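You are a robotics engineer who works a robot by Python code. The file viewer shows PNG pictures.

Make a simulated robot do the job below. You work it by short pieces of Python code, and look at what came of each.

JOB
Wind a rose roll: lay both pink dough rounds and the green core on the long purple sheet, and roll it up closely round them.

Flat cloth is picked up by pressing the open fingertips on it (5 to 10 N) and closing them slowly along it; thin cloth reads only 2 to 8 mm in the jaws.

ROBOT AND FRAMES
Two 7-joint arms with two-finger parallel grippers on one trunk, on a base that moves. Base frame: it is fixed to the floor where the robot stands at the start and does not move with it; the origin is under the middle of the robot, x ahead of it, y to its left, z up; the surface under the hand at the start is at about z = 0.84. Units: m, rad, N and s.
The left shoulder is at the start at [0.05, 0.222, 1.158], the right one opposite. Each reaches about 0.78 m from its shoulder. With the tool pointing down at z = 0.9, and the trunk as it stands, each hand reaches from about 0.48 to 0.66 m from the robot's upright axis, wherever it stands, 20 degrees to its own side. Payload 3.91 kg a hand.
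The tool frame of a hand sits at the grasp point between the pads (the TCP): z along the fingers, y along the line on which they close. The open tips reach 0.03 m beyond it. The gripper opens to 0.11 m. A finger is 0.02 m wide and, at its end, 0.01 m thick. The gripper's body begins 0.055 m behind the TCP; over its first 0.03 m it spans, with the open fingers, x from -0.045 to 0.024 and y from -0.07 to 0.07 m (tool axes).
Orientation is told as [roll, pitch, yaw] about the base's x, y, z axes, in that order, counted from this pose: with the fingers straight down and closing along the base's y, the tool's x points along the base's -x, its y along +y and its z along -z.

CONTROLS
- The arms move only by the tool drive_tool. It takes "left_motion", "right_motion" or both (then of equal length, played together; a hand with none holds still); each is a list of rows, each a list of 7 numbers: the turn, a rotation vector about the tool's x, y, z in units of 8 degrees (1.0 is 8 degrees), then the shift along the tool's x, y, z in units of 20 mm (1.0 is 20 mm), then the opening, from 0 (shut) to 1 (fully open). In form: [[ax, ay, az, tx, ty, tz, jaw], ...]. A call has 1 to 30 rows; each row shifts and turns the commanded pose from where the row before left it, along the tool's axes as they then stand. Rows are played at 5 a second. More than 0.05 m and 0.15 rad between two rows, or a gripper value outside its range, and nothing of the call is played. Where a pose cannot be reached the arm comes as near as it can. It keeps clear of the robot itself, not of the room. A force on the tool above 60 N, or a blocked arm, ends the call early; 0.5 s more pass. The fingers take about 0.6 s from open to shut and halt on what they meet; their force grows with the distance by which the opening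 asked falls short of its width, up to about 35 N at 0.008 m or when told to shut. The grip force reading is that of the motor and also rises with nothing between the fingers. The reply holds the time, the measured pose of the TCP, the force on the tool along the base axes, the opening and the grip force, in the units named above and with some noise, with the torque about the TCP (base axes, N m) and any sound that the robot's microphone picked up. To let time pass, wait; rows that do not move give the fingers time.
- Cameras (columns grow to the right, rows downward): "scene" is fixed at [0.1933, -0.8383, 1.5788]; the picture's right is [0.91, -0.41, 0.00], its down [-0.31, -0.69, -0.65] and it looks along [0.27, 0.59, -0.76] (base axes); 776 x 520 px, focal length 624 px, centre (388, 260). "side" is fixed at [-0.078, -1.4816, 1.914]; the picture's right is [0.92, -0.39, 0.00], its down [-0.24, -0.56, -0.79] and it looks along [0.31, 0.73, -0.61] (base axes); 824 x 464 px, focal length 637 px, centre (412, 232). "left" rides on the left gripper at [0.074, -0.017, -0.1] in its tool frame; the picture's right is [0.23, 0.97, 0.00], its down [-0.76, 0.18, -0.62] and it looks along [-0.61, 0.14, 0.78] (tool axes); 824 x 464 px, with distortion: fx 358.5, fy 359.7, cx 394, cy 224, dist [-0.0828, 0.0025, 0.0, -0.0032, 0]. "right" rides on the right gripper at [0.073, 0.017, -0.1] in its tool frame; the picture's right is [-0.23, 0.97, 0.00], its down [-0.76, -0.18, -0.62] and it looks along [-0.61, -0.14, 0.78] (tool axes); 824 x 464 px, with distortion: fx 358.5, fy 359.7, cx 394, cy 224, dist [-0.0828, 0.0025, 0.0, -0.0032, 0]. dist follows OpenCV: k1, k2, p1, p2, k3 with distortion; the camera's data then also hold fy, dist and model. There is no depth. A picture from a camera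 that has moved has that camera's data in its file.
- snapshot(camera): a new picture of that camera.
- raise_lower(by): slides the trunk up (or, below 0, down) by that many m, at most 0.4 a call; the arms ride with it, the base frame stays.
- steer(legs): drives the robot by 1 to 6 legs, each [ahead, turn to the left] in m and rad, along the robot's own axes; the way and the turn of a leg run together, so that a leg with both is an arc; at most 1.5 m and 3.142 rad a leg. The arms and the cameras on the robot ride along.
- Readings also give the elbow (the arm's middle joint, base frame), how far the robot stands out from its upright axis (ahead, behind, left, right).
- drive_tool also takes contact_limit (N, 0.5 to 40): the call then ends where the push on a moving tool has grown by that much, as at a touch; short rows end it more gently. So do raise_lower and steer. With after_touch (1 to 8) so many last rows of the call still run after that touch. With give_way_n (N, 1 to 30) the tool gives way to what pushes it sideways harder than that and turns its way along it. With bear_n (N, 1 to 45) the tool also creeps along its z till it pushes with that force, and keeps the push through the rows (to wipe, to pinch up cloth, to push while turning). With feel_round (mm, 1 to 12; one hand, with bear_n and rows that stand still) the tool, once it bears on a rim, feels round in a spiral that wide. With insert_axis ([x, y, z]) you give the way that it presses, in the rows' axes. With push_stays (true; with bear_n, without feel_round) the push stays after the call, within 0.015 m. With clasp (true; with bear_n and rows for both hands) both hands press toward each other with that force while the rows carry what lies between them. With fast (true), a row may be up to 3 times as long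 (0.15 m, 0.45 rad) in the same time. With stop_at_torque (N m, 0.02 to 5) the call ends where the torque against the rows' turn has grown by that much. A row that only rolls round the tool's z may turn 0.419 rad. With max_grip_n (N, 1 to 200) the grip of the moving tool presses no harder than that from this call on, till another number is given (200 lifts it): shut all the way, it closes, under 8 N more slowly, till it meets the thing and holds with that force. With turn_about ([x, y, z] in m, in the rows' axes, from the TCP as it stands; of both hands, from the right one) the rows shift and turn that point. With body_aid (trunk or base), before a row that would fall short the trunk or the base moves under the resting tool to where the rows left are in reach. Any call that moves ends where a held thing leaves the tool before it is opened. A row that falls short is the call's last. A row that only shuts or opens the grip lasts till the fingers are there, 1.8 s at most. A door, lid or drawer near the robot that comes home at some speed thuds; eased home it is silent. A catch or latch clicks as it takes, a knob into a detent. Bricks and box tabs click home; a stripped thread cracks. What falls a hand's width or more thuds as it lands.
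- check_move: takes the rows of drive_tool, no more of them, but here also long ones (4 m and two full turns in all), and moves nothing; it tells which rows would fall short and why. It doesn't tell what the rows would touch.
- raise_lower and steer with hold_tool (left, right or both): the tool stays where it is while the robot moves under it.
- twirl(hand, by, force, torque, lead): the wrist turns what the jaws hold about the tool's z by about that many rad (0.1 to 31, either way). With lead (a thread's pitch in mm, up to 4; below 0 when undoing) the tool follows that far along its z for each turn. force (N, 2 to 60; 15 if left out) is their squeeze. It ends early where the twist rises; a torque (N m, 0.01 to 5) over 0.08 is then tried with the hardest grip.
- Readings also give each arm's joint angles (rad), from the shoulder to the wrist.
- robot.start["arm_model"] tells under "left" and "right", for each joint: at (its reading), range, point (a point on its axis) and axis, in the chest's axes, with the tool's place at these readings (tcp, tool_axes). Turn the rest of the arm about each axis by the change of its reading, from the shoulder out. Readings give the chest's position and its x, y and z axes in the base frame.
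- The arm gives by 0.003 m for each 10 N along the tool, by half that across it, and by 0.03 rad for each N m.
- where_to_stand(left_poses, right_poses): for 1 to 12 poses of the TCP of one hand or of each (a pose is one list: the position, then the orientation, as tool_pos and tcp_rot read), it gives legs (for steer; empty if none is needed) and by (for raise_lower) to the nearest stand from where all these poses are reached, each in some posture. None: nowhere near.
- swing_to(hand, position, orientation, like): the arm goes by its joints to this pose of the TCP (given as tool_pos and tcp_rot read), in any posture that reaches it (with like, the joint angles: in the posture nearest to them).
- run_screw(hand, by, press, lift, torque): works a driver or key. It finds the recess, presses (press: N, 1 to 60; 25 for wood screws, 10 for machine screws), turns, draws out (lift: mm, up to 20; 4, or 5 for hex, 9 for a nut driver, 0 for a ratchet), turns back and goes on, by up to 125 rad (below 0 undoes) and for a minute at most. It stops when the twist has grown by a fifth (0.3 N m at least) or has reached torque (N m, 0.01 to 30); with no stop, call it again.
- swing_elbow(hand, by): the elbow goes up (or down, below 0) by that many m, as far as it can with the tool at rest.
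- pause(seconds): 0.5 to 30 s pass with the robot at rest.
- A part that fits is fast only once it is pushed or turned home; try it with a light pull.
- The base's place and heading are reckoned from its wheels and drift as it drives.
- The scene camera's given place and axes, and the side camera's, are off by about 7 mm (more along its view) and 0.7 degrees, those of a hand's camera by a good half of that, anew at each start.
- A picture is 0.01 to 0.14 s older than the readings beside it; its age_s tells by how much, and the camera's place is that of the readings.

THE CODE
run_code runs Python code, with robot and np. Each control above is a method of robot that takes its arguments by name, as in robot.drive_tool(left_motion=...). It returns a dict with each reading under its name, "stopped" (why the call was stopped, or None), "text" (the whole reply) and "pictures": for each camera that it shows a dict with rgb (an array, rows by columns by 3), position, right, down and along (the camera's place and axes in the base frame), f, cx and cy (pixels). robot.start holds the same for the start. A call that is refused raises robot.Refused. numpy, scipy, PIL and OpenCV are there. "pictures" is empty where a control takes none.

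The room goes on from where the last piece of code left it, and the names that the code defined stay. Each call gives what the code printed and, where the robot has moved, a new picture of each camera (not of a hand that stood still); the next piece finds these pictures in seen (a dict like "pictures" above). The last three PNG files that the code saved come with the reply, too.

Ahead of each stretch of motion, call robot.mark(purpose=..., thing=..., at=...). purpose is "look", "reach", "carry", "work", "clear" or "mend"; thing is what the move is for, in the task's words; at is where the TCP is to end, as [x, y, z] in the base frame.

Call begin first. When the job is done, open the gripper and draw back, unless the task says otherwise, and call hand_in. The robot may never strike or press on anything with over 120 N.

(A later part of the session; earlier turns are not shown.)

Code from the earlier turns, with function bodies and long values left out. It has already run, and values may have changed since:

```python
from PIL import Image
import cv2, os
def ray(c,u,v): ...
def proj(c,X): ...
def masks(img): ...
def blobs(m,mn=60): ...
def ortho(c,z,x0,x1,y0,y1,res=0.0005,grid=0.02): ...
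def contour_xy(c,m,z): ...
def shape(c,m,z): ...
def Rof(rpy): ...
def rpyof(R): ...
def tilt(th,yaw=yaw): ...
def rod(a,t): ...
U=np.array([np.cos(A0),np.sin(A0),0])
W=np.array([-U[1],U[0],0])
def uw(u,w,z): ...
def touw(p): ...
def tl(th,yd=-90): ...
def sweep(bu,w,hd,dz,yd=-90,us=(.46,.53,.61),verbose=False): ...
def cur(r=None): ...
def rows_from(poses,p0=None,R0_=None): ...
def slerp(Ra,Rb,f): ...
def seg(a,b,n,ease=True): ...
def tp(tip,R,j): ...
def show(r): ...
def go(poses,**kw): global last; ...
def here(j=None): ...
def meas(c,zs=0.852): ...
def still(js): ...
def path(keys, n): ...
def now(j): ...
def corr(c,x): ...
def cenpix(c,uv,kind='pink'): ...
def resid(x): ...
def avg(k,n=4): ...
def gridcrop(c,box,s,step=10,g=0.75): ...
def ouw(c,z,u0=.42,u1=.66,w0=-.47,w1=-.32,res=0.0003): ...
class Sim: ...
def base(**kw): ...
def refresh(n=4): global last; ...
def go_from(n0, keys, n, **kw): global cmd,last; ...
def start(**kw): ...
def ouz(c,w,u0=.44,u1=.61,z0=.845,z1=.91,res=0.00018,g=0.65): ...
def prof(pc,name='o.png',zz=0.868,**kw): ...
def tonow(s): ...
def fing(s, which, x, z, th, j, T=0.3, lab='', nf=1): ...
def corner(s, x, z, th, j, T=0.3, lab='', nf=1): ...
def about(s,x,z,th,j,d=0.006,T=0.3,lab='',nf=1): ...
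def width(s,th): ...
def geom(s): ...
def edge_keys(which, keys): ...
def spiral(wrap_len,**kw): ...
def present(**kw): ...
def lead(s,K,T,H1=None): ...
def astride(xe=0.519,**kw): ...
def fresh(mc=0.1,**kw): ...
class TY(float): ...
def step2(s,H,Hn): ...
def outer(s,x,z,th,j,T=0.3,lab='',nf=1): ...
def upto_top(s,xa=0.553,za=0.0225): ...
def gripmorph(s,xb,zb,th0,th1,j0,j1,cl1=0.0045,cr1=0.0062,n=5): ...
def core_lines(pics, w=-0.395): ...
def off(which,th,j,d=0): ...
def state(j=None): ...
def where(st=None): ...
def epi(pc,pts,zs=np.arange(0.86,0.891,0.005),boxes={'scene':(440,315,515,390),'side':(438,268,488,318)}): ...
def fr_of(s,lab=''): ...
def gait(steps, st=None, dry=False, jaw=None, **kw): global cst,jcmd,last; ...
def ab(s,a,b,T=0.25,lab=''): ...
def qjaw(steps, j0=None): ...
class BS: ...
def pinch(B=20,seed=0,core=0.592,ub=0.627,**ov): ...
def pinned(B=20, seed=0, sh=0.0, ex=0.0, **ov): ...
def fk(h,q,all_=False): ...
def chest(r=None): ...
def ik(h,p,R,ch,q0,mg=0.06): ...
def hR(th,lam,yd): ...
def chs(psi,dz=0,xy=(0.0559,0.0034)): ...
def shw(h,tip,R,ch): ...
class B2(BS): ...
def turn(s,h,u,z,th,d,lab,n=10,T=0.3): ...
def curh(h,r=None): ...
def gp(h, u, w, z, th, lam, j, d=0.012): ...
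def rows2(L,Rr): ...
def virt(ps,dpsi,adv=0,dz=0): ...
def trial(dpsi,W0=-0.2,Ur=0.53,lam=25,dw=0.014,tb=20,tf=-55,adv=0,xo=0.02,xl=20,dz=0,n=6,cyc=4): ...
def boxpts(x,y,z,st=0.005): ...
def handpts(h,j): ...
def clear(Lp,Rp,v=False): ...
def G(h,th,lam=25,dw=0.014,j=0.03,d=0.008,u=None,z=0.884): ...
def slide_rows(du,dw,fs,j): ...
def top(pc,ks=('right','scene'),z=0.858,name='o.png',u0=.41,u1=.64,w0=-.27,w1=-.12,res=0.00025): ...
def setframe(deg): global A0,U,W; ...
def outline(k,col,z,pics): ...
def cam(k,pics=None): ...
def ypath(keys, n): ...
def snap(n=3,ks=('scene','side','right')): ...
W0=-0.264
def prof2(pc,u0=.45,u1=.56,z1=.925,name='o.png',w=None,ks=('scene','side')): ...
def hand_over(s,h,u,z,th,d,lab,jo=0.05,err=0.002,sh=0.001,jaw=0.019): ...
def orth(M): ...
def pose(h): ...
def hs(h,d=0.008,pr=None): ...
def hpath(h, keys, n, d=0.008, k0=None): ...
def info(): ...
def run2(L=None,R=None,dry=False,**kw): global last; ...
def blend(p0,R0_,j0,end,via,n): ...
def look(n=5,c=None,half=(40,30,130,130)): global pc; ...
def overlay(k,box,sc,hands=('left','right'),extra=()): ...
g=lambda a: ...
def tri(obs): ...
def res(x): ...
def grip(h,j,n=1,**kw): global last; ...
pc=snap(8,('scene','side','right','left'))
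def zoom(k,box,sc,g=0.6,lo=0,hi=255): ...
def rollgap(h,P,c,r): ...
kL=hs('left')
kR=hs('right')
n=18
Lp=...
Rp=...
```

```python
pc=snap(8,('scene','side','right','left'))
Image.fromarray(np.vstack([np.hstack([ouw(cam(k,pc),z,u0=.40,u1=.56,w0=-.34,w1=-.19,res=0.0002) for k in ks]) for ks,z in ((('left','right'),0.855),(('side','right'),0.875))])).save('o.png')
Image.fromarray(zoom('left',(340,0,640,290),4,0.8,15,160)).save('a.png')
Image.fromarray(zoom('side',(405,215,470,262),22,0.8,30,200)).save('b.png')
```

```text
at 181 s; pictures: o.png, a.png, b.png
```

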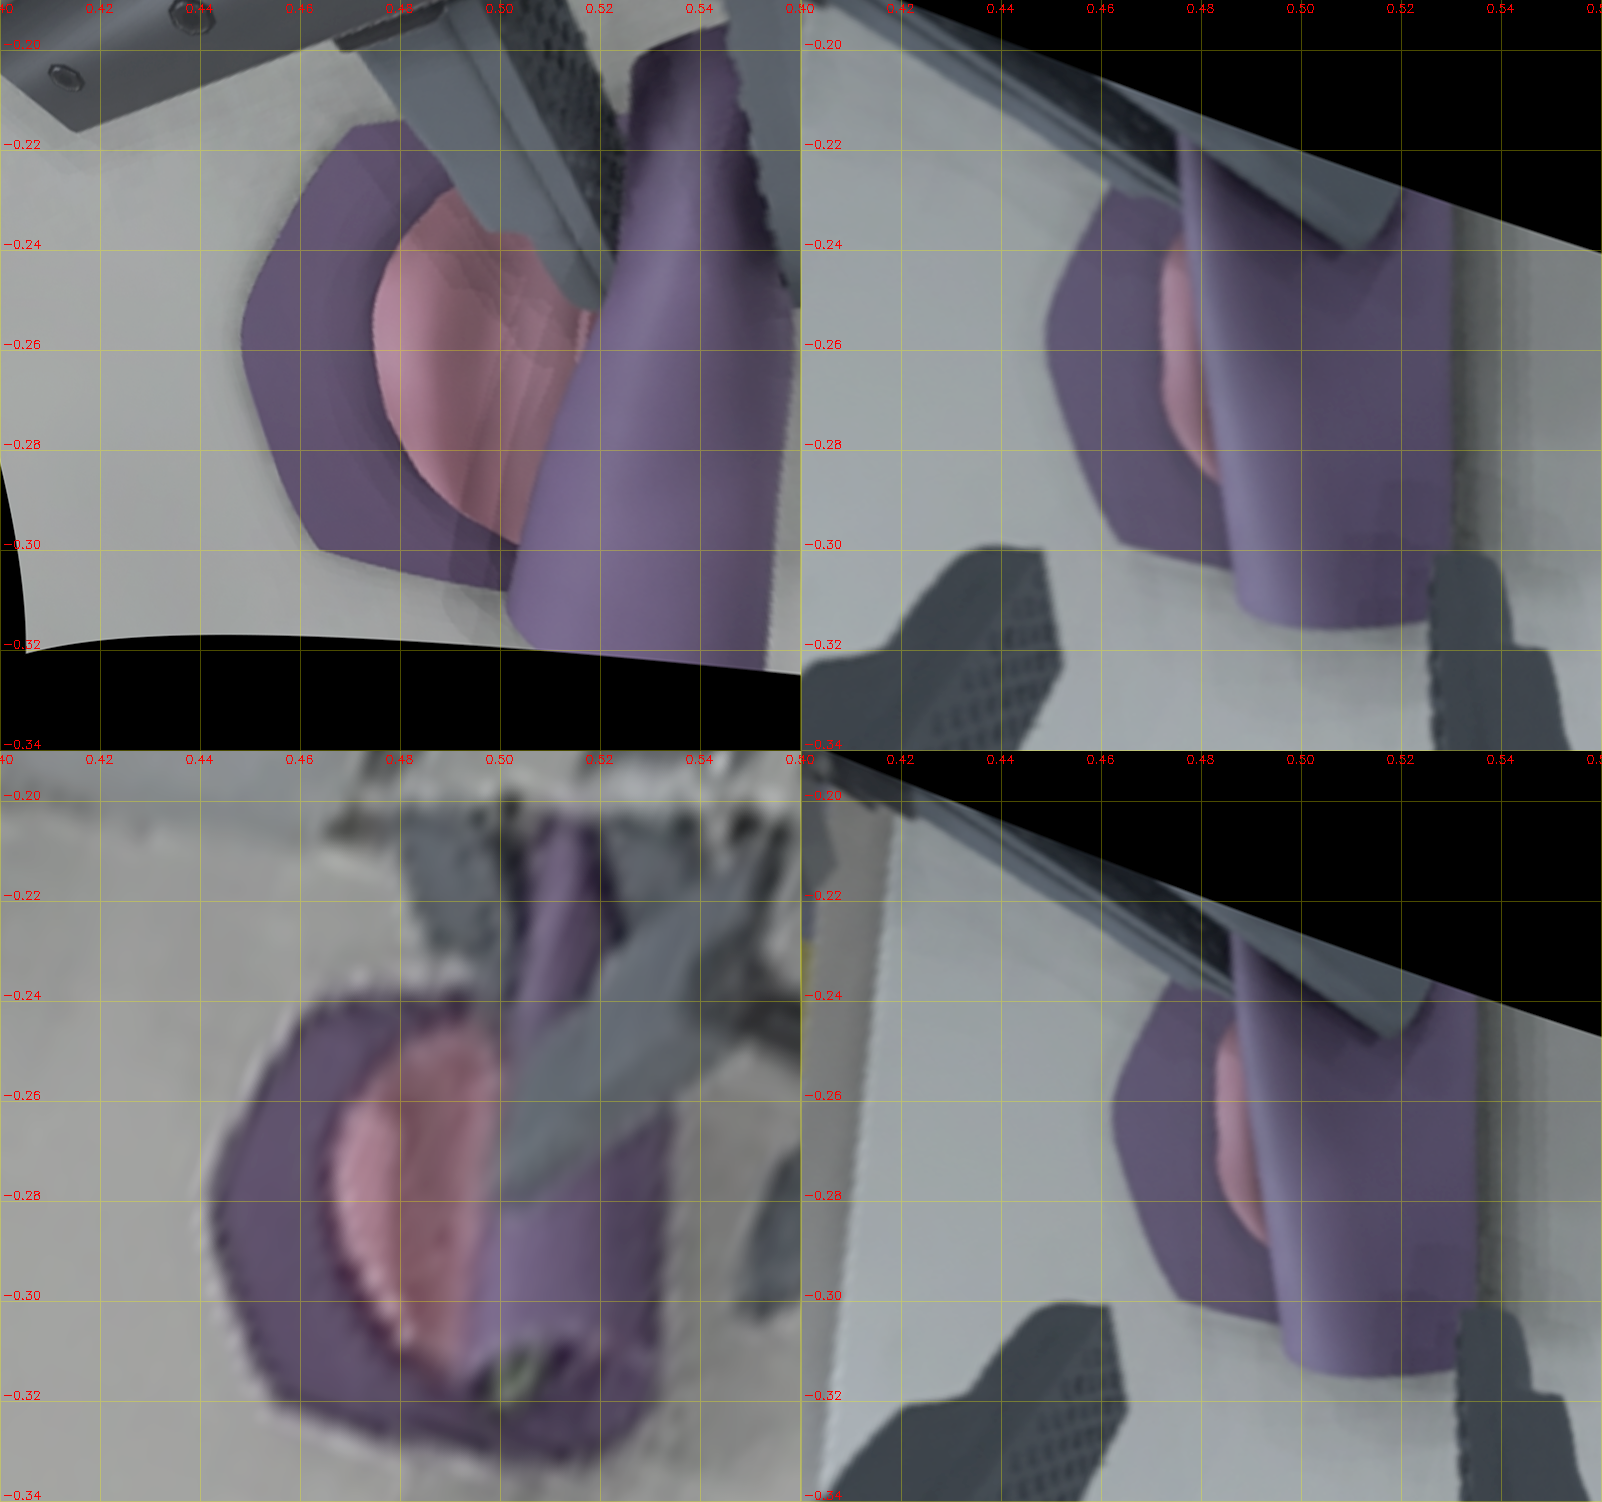

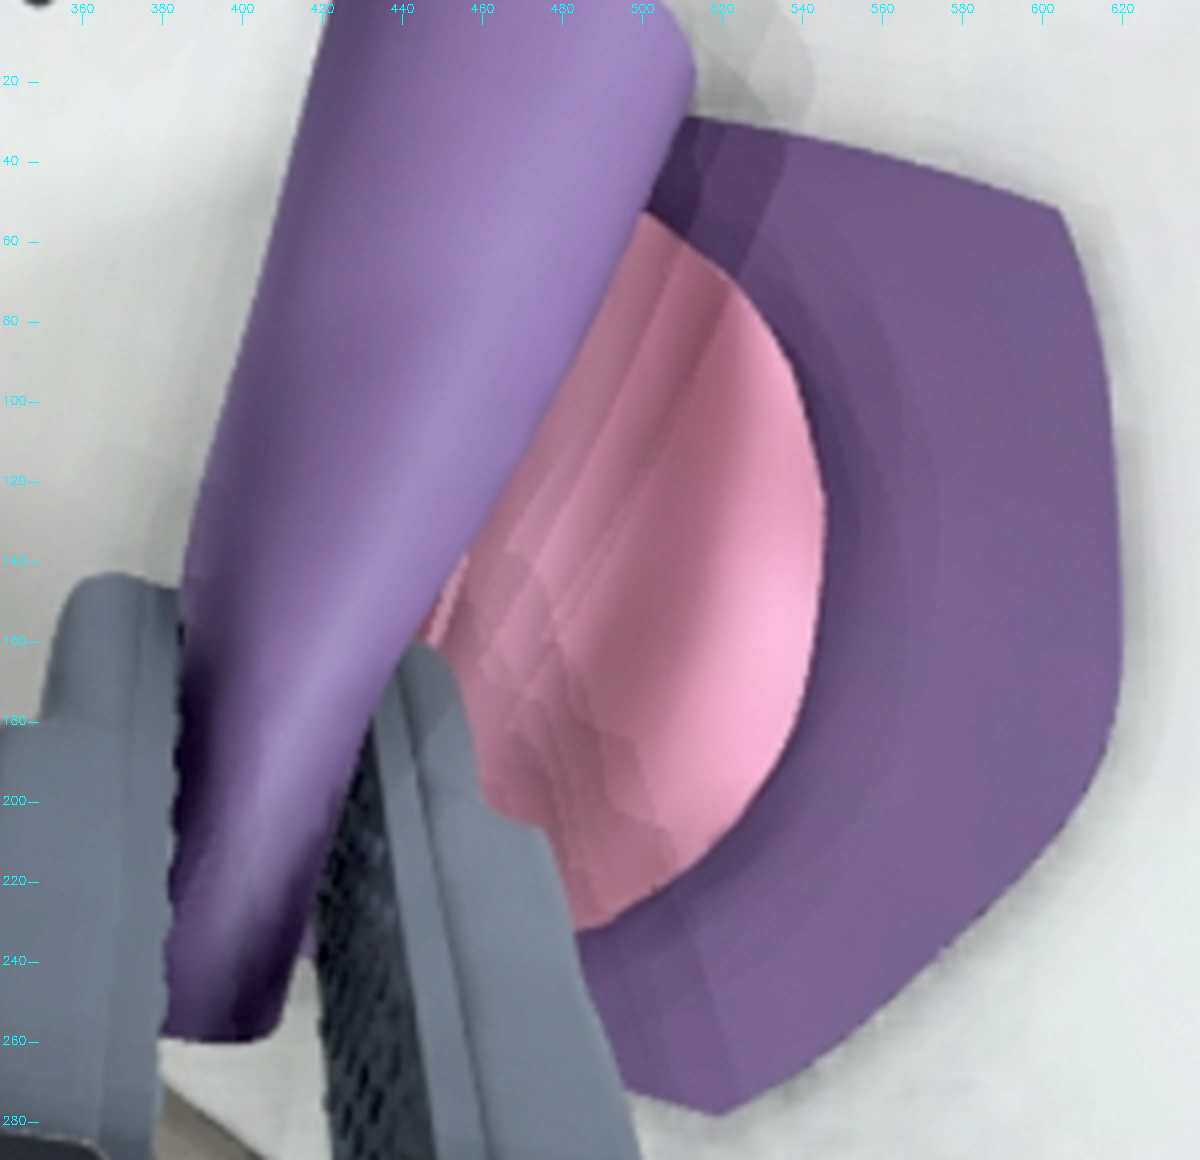

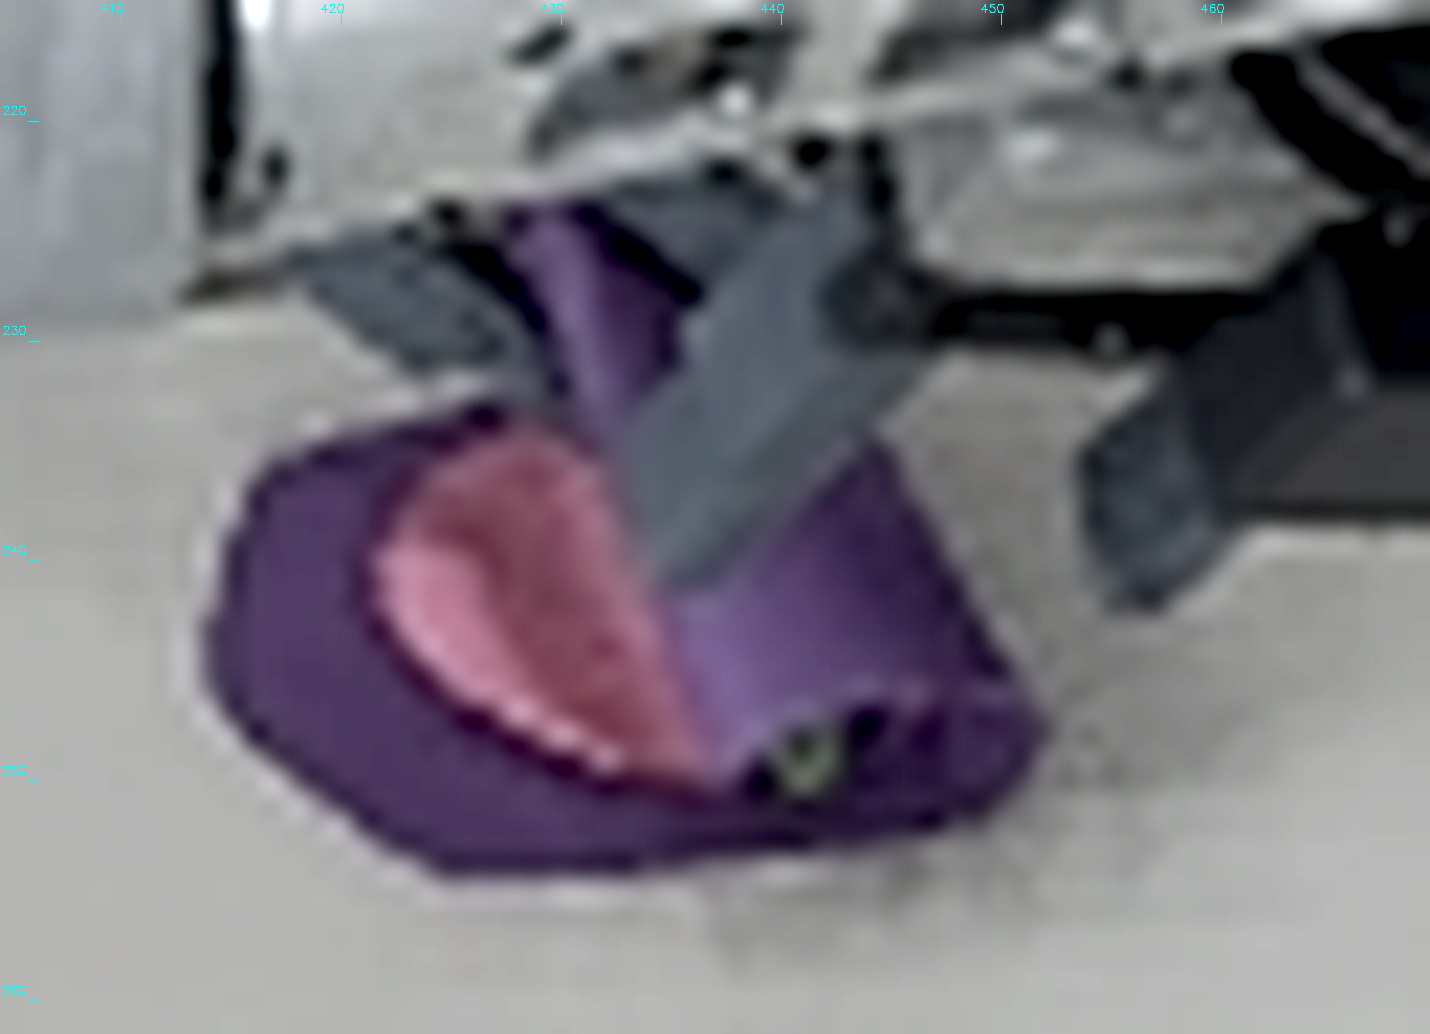

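```python
Image.fromarray(zoom('right',(290,0,490,200),6,0.8,15,160)).save('a.png')
def section(sil,ws,name='o.png',u0=.47,u1=.56,z0=.845,z1=.915,res=0.00018,hands=()):
    ims=[];col={'left':(255,0,0),'right':(0,140,0),'side':(0,0,255),'scene':(200,0,200)}
    for w in ws:
        im=np.full((int((z1-z0)/res),int((u1-u0)/res),3),255,np.uint8);Q=lambda u,z:(int((u-u0)/res),int((z1-z)/res))
        for u in np.arange(u0,u1,.01): cv2.line(im,Q(u,z0),Q(u,z1),(220,220,220),1);cv2.putText(im,f'{u:.2f}',(Q(u,z1)[0]-15,12),0,.4,(0,0,0),1)
        for z in np.arange(.85,z1,.01): cv2.line(im,Q(u0,z),Q(u1,z),(220,220,220),1);cv2.putText(im,f'{z:.2f}',(2,Q(u0,z)[1]),0,.4,(0,0,0),1)
        cv2.line(im,Q(u0,.853),Q(u1,.853),(0,0,0),1);cv2.putText(im,f'W={w}',(60,35),0,.6,(0,0,0),1)
        for k,pts in sil:
            c=cam(k,pc);pts=np.array(pts,float);t=np.r_[0,np.cumsum(np.linalg.norm(np.diff(pts,axis=0),axis=1))];s=np.linspace(0,t[-1],400);P=np.c_[np.interp(s,t,pts[:,0]),np.interp(s,t,pts[:,1])]
            D=np.array([touw(ray(c,*p)[1]) for p in P[::8]]);o=touw(c['position'])
            for i in range(len(D)-1):
                for f in np.linspace(0,1,30):
                    d=D[i]*(1-f)+D[i+1]*f;l=(w-o[1])/d[1]
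                    if 0<l<3: X=o+l*d;cv2.circle(im,Q(X[0],X[2]),1,col[k],-1) if abs(X[0]-.5)<.2 and abs(X[2]-.9)<.2 else None
        ims.append(im)
    Image.fromarray(np.vstack([np.hstack(ims[:2]),np.hstack(ims[2:])]) if len(ims)==4 else np.hstack(ims)).save(name)
section([('left',[(421,0),(410,48),(400,92),(390,122),(384,148)]),('left',[(513,20),(500,52),(478,96),(455,140),(438,165)]),
 ('right',[(334,12),(357,88),(386,166)]),('right',[(426,0),(437,60),(449,130)]),('side',[(444,234),(452,247.5)]),('side',[(430,230),(434.5,241),(437,250)])],(-.255,-.27,-.285,-.30))
print([touw(cam(k,pc)['position']).round(3) for k in ('left','right')])
```

```text
[array([ 0.421, -0.255,  0.987]), array([ 0.579, -0.31 ,  1.05 ])]
at 181 s; pictures: a.png, o.png
```

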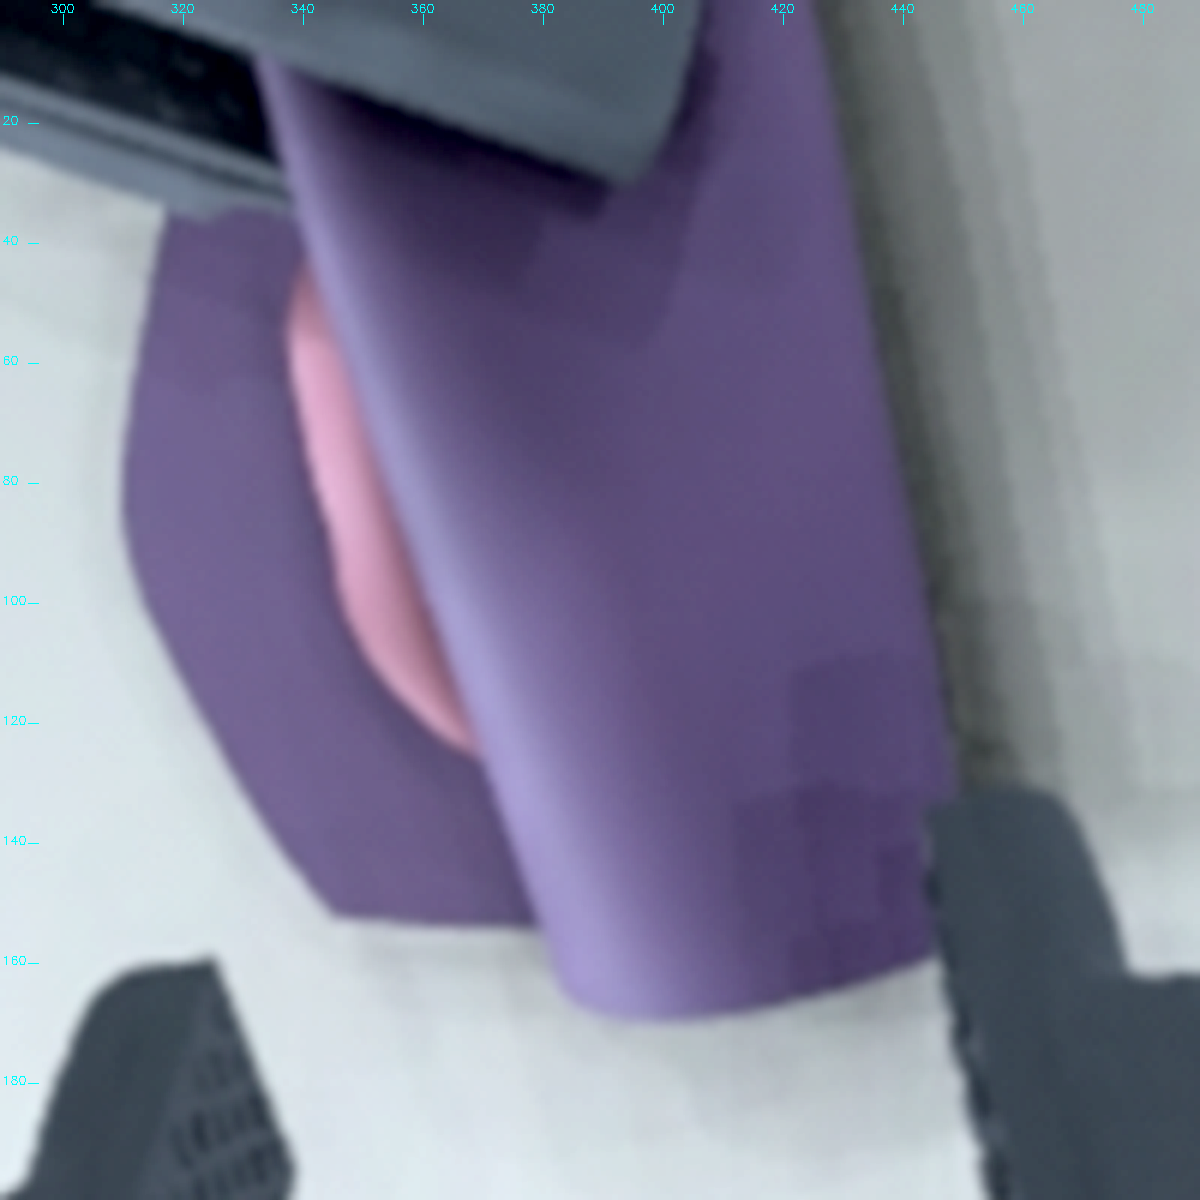

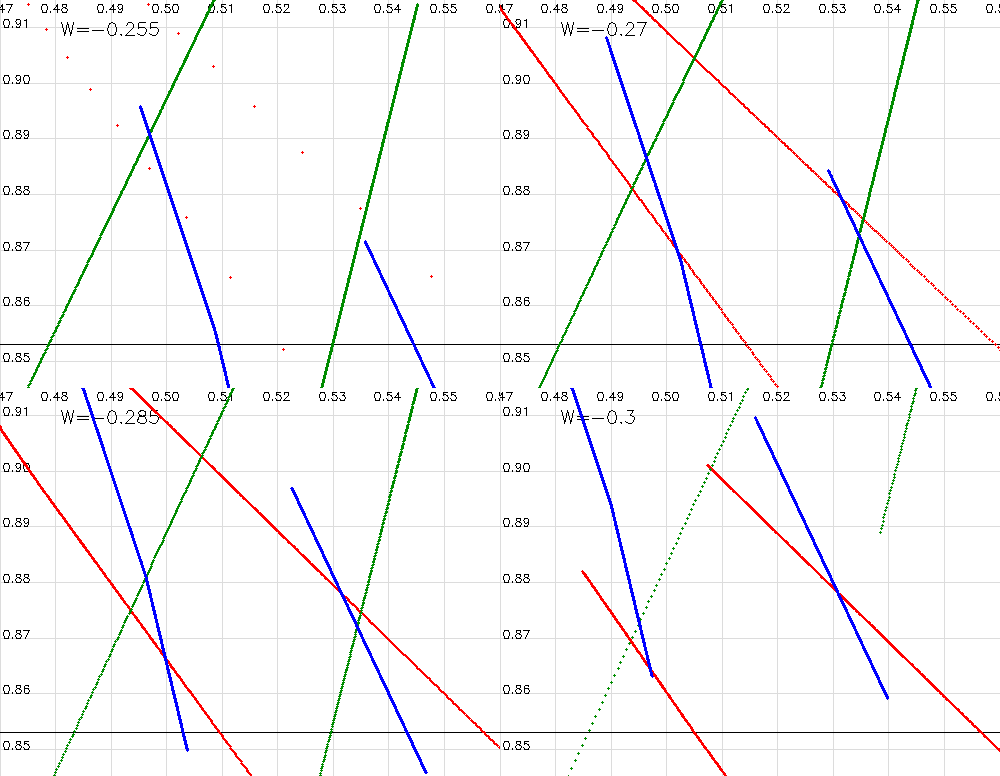

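```python
def from_a(au,az,th,j,d=0.009):
    t=np.radians(th);return au-j/2*np.cos(t)+d*np.sin(t),az+j/2*np.sin(t)+d*np.cos(t)
u1,z1=from_a(0.540,0.869,22,0.054);print(u1,z1)
wR=-0.2745
Rp=hpath('right',[(0.5,u1+0.002,-0.290,z1+0.014,20,26,0.054),(1,u1,wR,z1,22,25,0.054)],7,d=0.009)
Rc=hpath('right',[(0.5,0.5155,wR,0.8825,22,25,0.039),(1,0.5098,wR,0.8778,22,25,0.0245)],8,d=0.009,k0=np.array([u1,wR,z1,22,25,0.054]))
print([round(p[2],4) for p in Rc]);run2(R=Rp+Rc,dry=True)
print([(i,m['range']) for i,m in enumerate(robot.start['arm_model']['right']['joints'])] if 'joints' in robot.start['arm_model']['right'] else robot.start['arm_model']['right'])
```

```text
0.51833749526744 0.8874590327133307
[np.float64(0.0502), np.float64(0.0464), np.float64(0.0427), np.float64(0.039), np.float64(0.0353), np.float64(0.0317), np.float64(0.0281), np.float64(0.0245)]
closest 14 [(0.016, 'L fingers', 'R fingers'), (0.0445, 'L camera', 'R body')] end [(0.016, 'L fingers', 'R fingers'), (0.0445, 'L camera', 'R body')] lowest body/finger L [0.8674 0.8642] R [0.9021 0.8572]
largest step [np.float64(1.2)] [np.float64(0.0082)]
every row is in reach
{'at': [0.77981, 1.56486, -0.33423, 2.00556, -1.37637, 1.97432, -2.66355], 'range': [[-1.15192, 2.96706], [-0.40143, 2.56563], [-2.56563, 2.56563], [0.03491, 2.51327], [-2.86234, 2.86234], [-2.00713, 2.00713], [-3.00197, 3.00197]], 'point': [[0.05, -0.1578, 0.0], [0.05, -0.2222, 0.0], [0.0504, -0.3115, -0.0004], [0.0693, -0.5198, 0.0074], [0.1522, -0.4989, 0.0471], [0.3122, -0.4161, 0.124], [0.3122, -0.4161, 0.069]], 'axis': [[0.0, -1.0, 0.0], [-0.7111, 0.0, -0.7031], [0.0041, -1.0, -0.0042], [-0.431, -0.0055, 0.9023], [0.8167, 0.4229, 0.3927], [-0.4598, 0.888, 0.0], [0.0001, 0.0, -1.0]], 'slides': [False, False, False, False, False, False, False],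 'tcp': [0.3122, -0.4161, -0.066], 'tool_axes': [[-1.0, 0.0002, -0.0001], [0.0002, 1.0, 0.0], [0.0001, 0.0, -1.0]]}
at 181 s; pictures: scene, side
```

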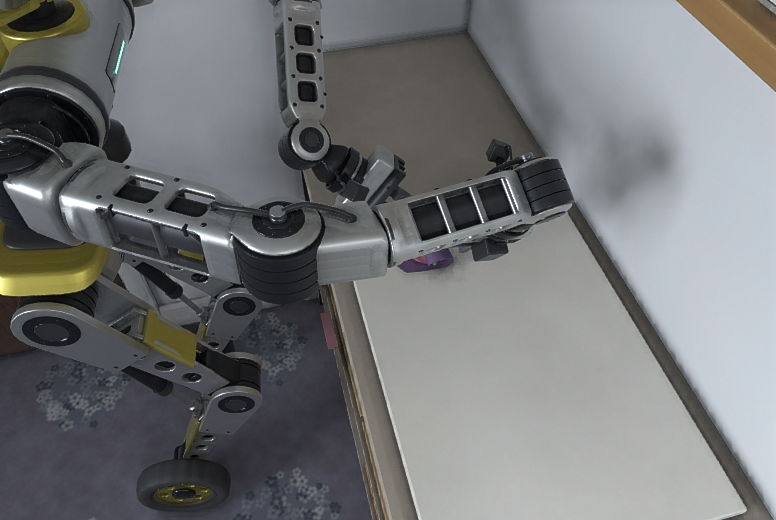

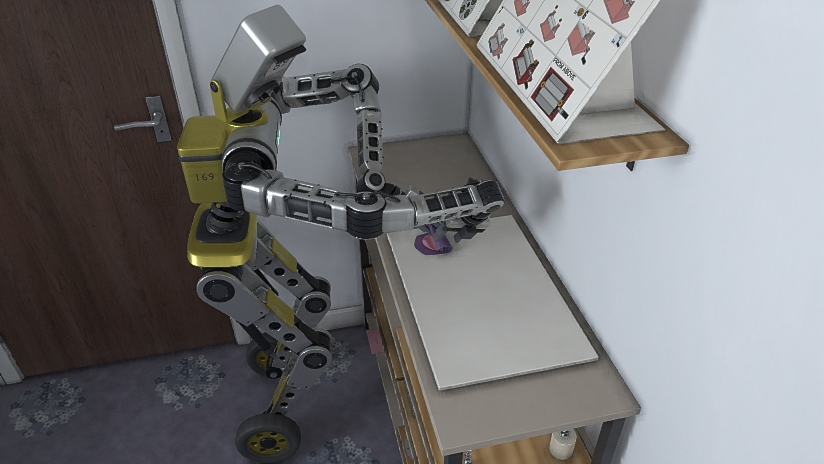

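```python
robot.mark(purpose='reach',thing='purple sheet',at=[float(x) for x in Rc[-1][0]])
run2(R=Rp,contact_limit=5)
look(c=uw(0.51,W0,0.88))
```

```text
left tip [ 0.5196 -0.2433  0.8805] tilt -50.1 lean 25.0 yaw 0.1 j 0.0156 g 1.2 F [-0.17 -0.61 -0.9 ] dread [ 0.0011 -0.0011 -0.0006]
     {'B': [0.5089, 0.8676], 'b': [0.5147, 0.8745], 'a': [0.5246, 0.8865], 'A': [0.5304, 0.8934]} q [1.84, -0.18, -2.19, 1.62, -2.45, 1.02, 0.8]
right tip [ 0.5144 -0.2743  0.8794] tilt 22.1 lean 24.8 yaw -0.0 j 0.0542 g 0.1 F [-0.34  0.88 -0.1 ] dread [-0.0004 -0.0004 -0.0008]
     {'B': [0.4809, 0.8929], 'b': [0.4893, 0.8895], 'a': [0.5395, 0.8692], 'A': [0.5479, 0.8658]} q [1.52, 0.4, -1.66, 0.76, -1.04, 1.76, -1.34]
t 183.2 None
at 183 s; pictures: scene, right, side, z.png, o.png
```

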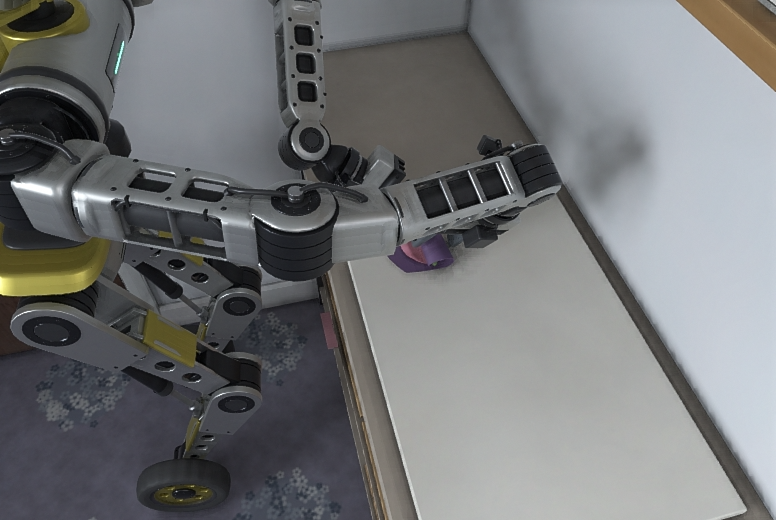

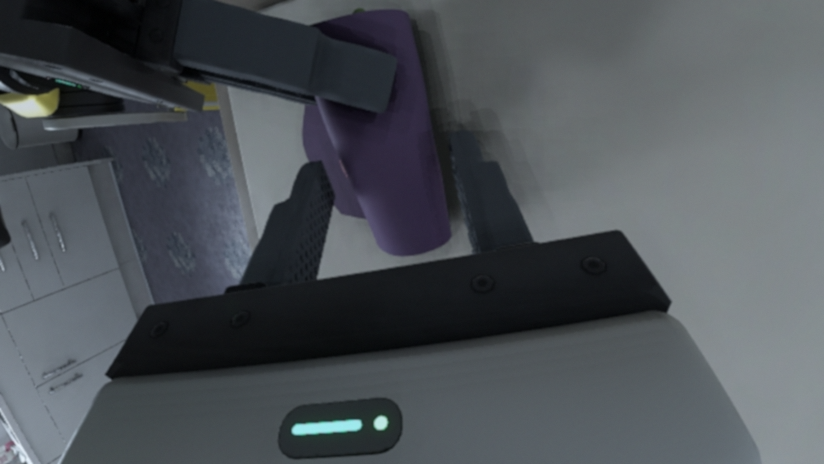

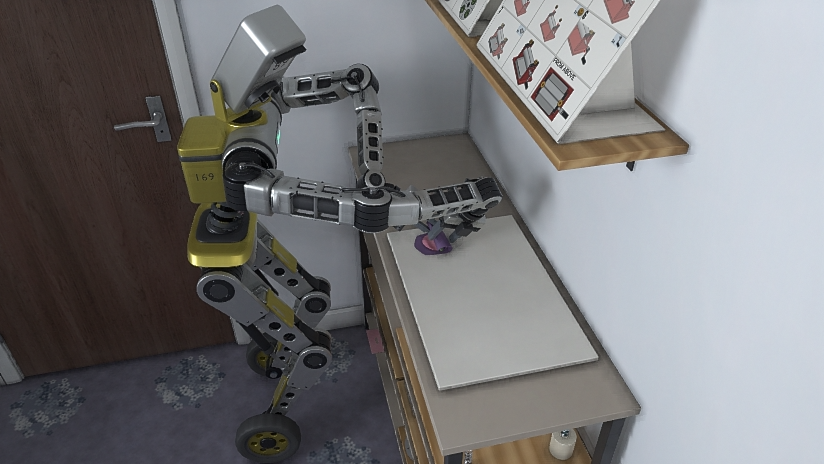

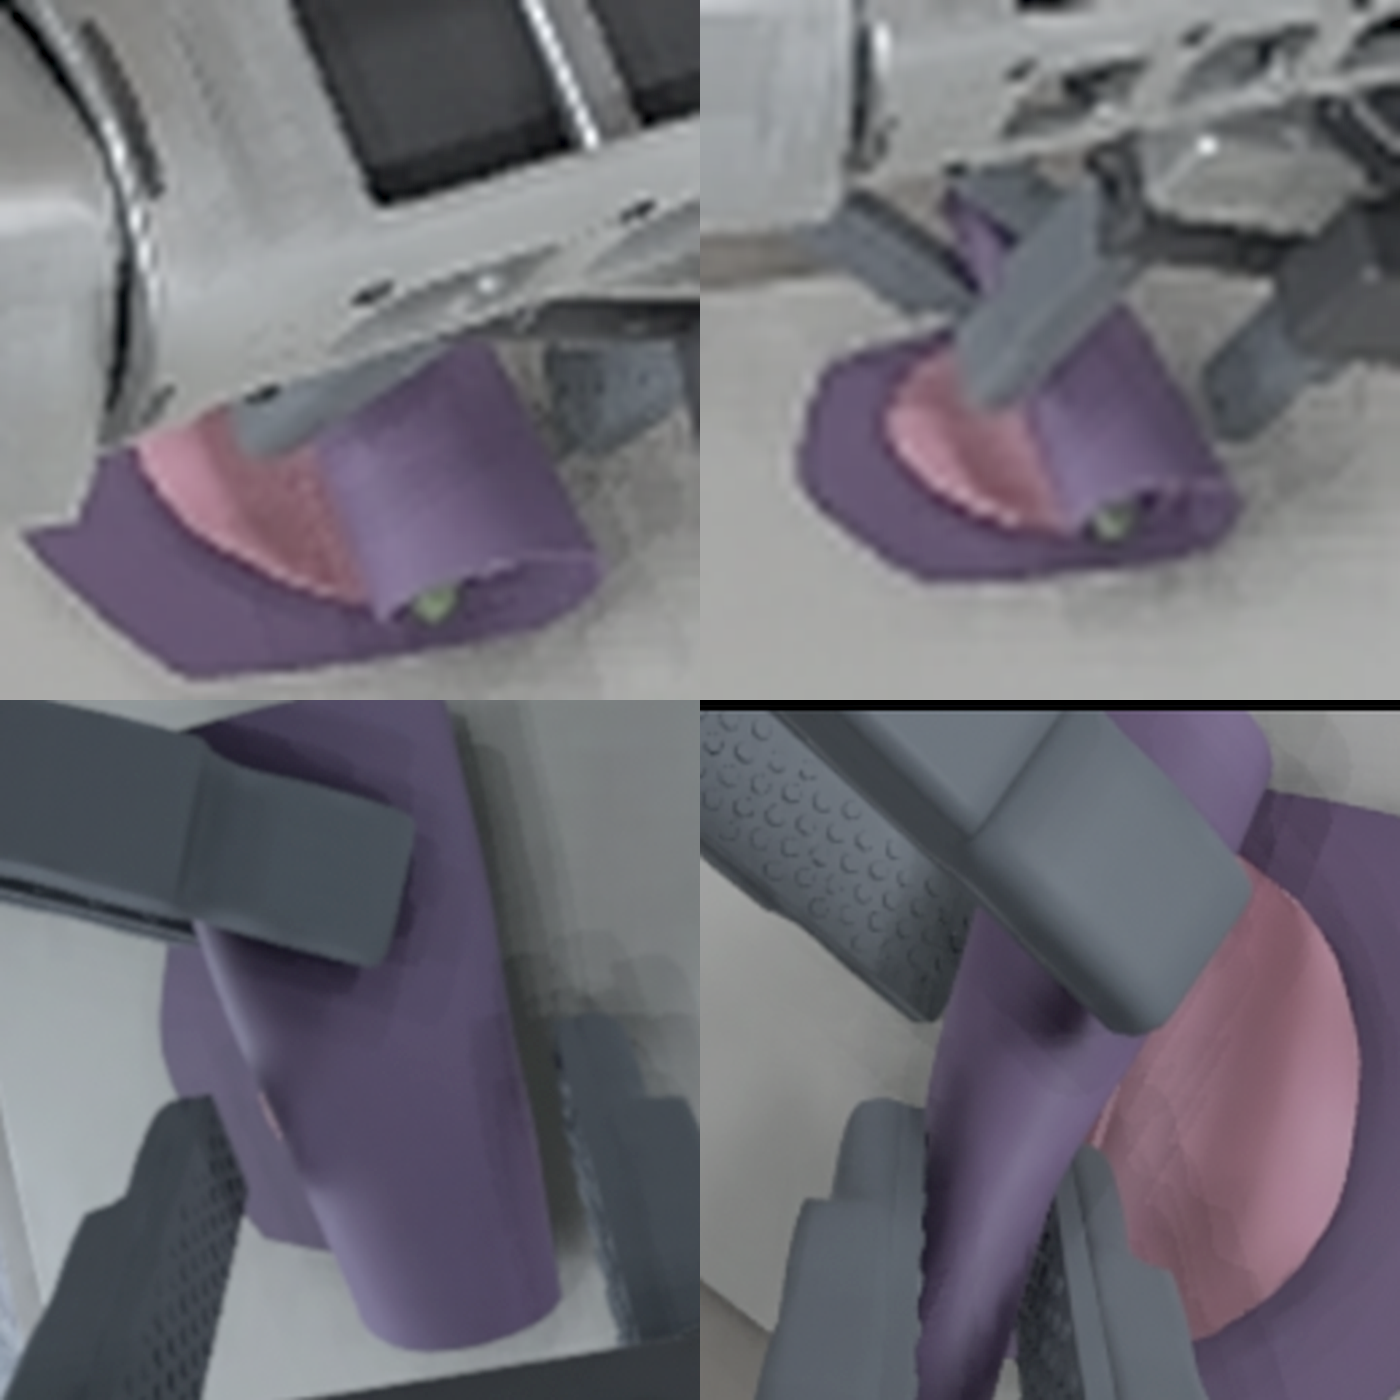

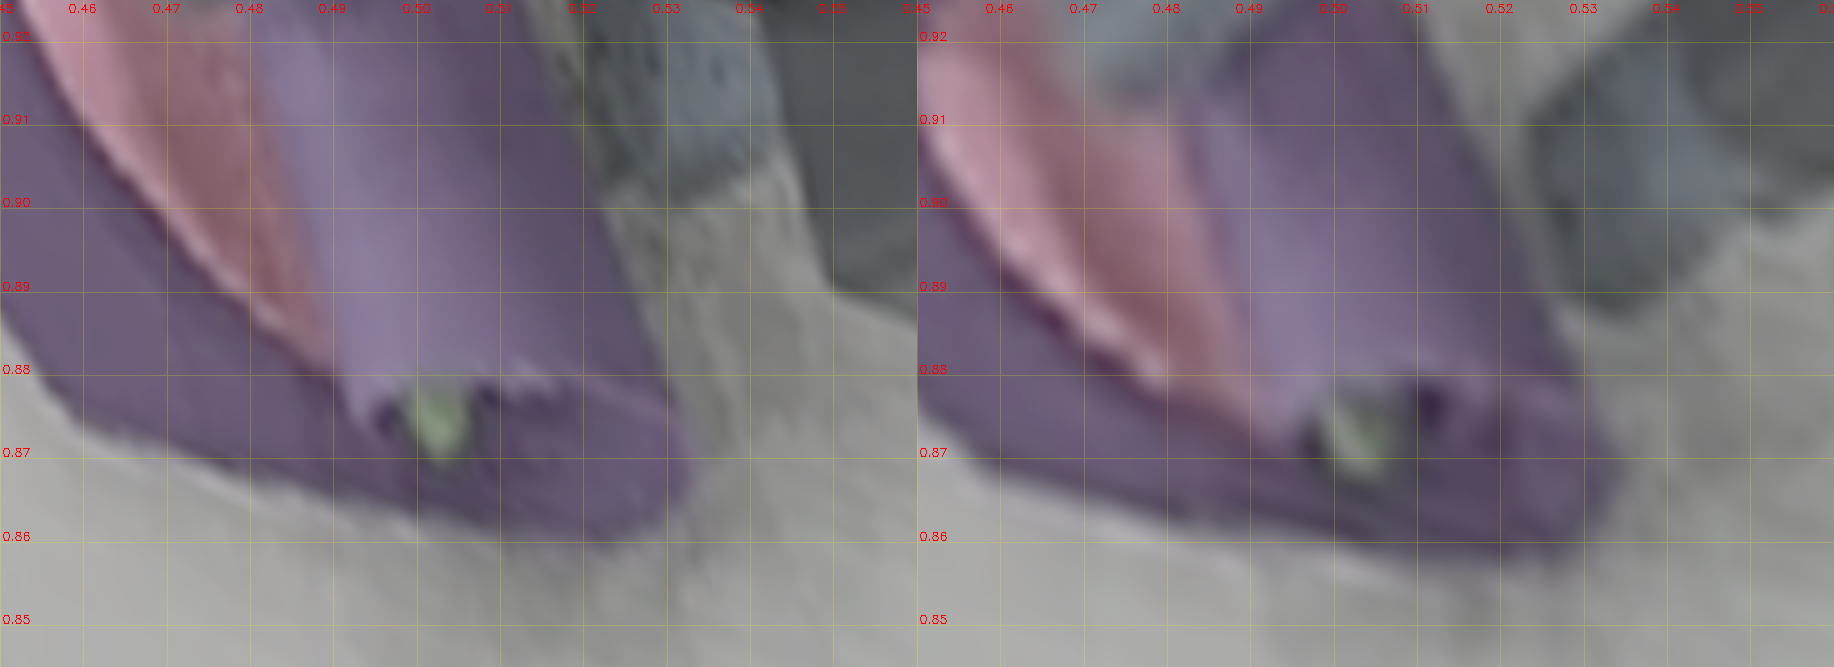

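```python
run2(R=Rc+[Rc[-1]]*2)
look(c=uw(0.51,W0,0.88))
```

```text
left tip [ 0.5192 -0.2432  0.8803] tilt -50.1 lean 25.0 yaw 0.1 j 0.0158 g 1.3 F [-1.27  0.11 -0.74] dread [ 0.0011 -0.0011 -0.0005]
     {'B': [0.5083, 0.8674], 'b': [0.5141, 0.8743], 'a': [0.5243, 0.8864], 'A': [0.53, 0.8933]} q [1.84, -0.18, -2.19, 1.63, -2.45, 1.02, 0.8]
right tip [ 0.5073 -0.2752  0.8687] tilt 22.1 lean 25.3 yaw -0.0 j 0.028 g 2.1 F [1.4  0.03 0.21] dread [ 0.0003 -0.0004 -0.0003]
     {'B': [0.486, 0.8773], 'b': [0.4943, 0.8739], 'a': [0.5203, 0.8634], 'A': [0.5286, 0.86]} q [1.49, 0.44, -1.65, 0.82, -1.04, 1.74, -1.33]
t 186.1 stopped in row 10 (right hand): the held thing left the tool; the commanded pose is now the measured one
at 186 s; pictures: scene, right, side, z.png, o.png
```

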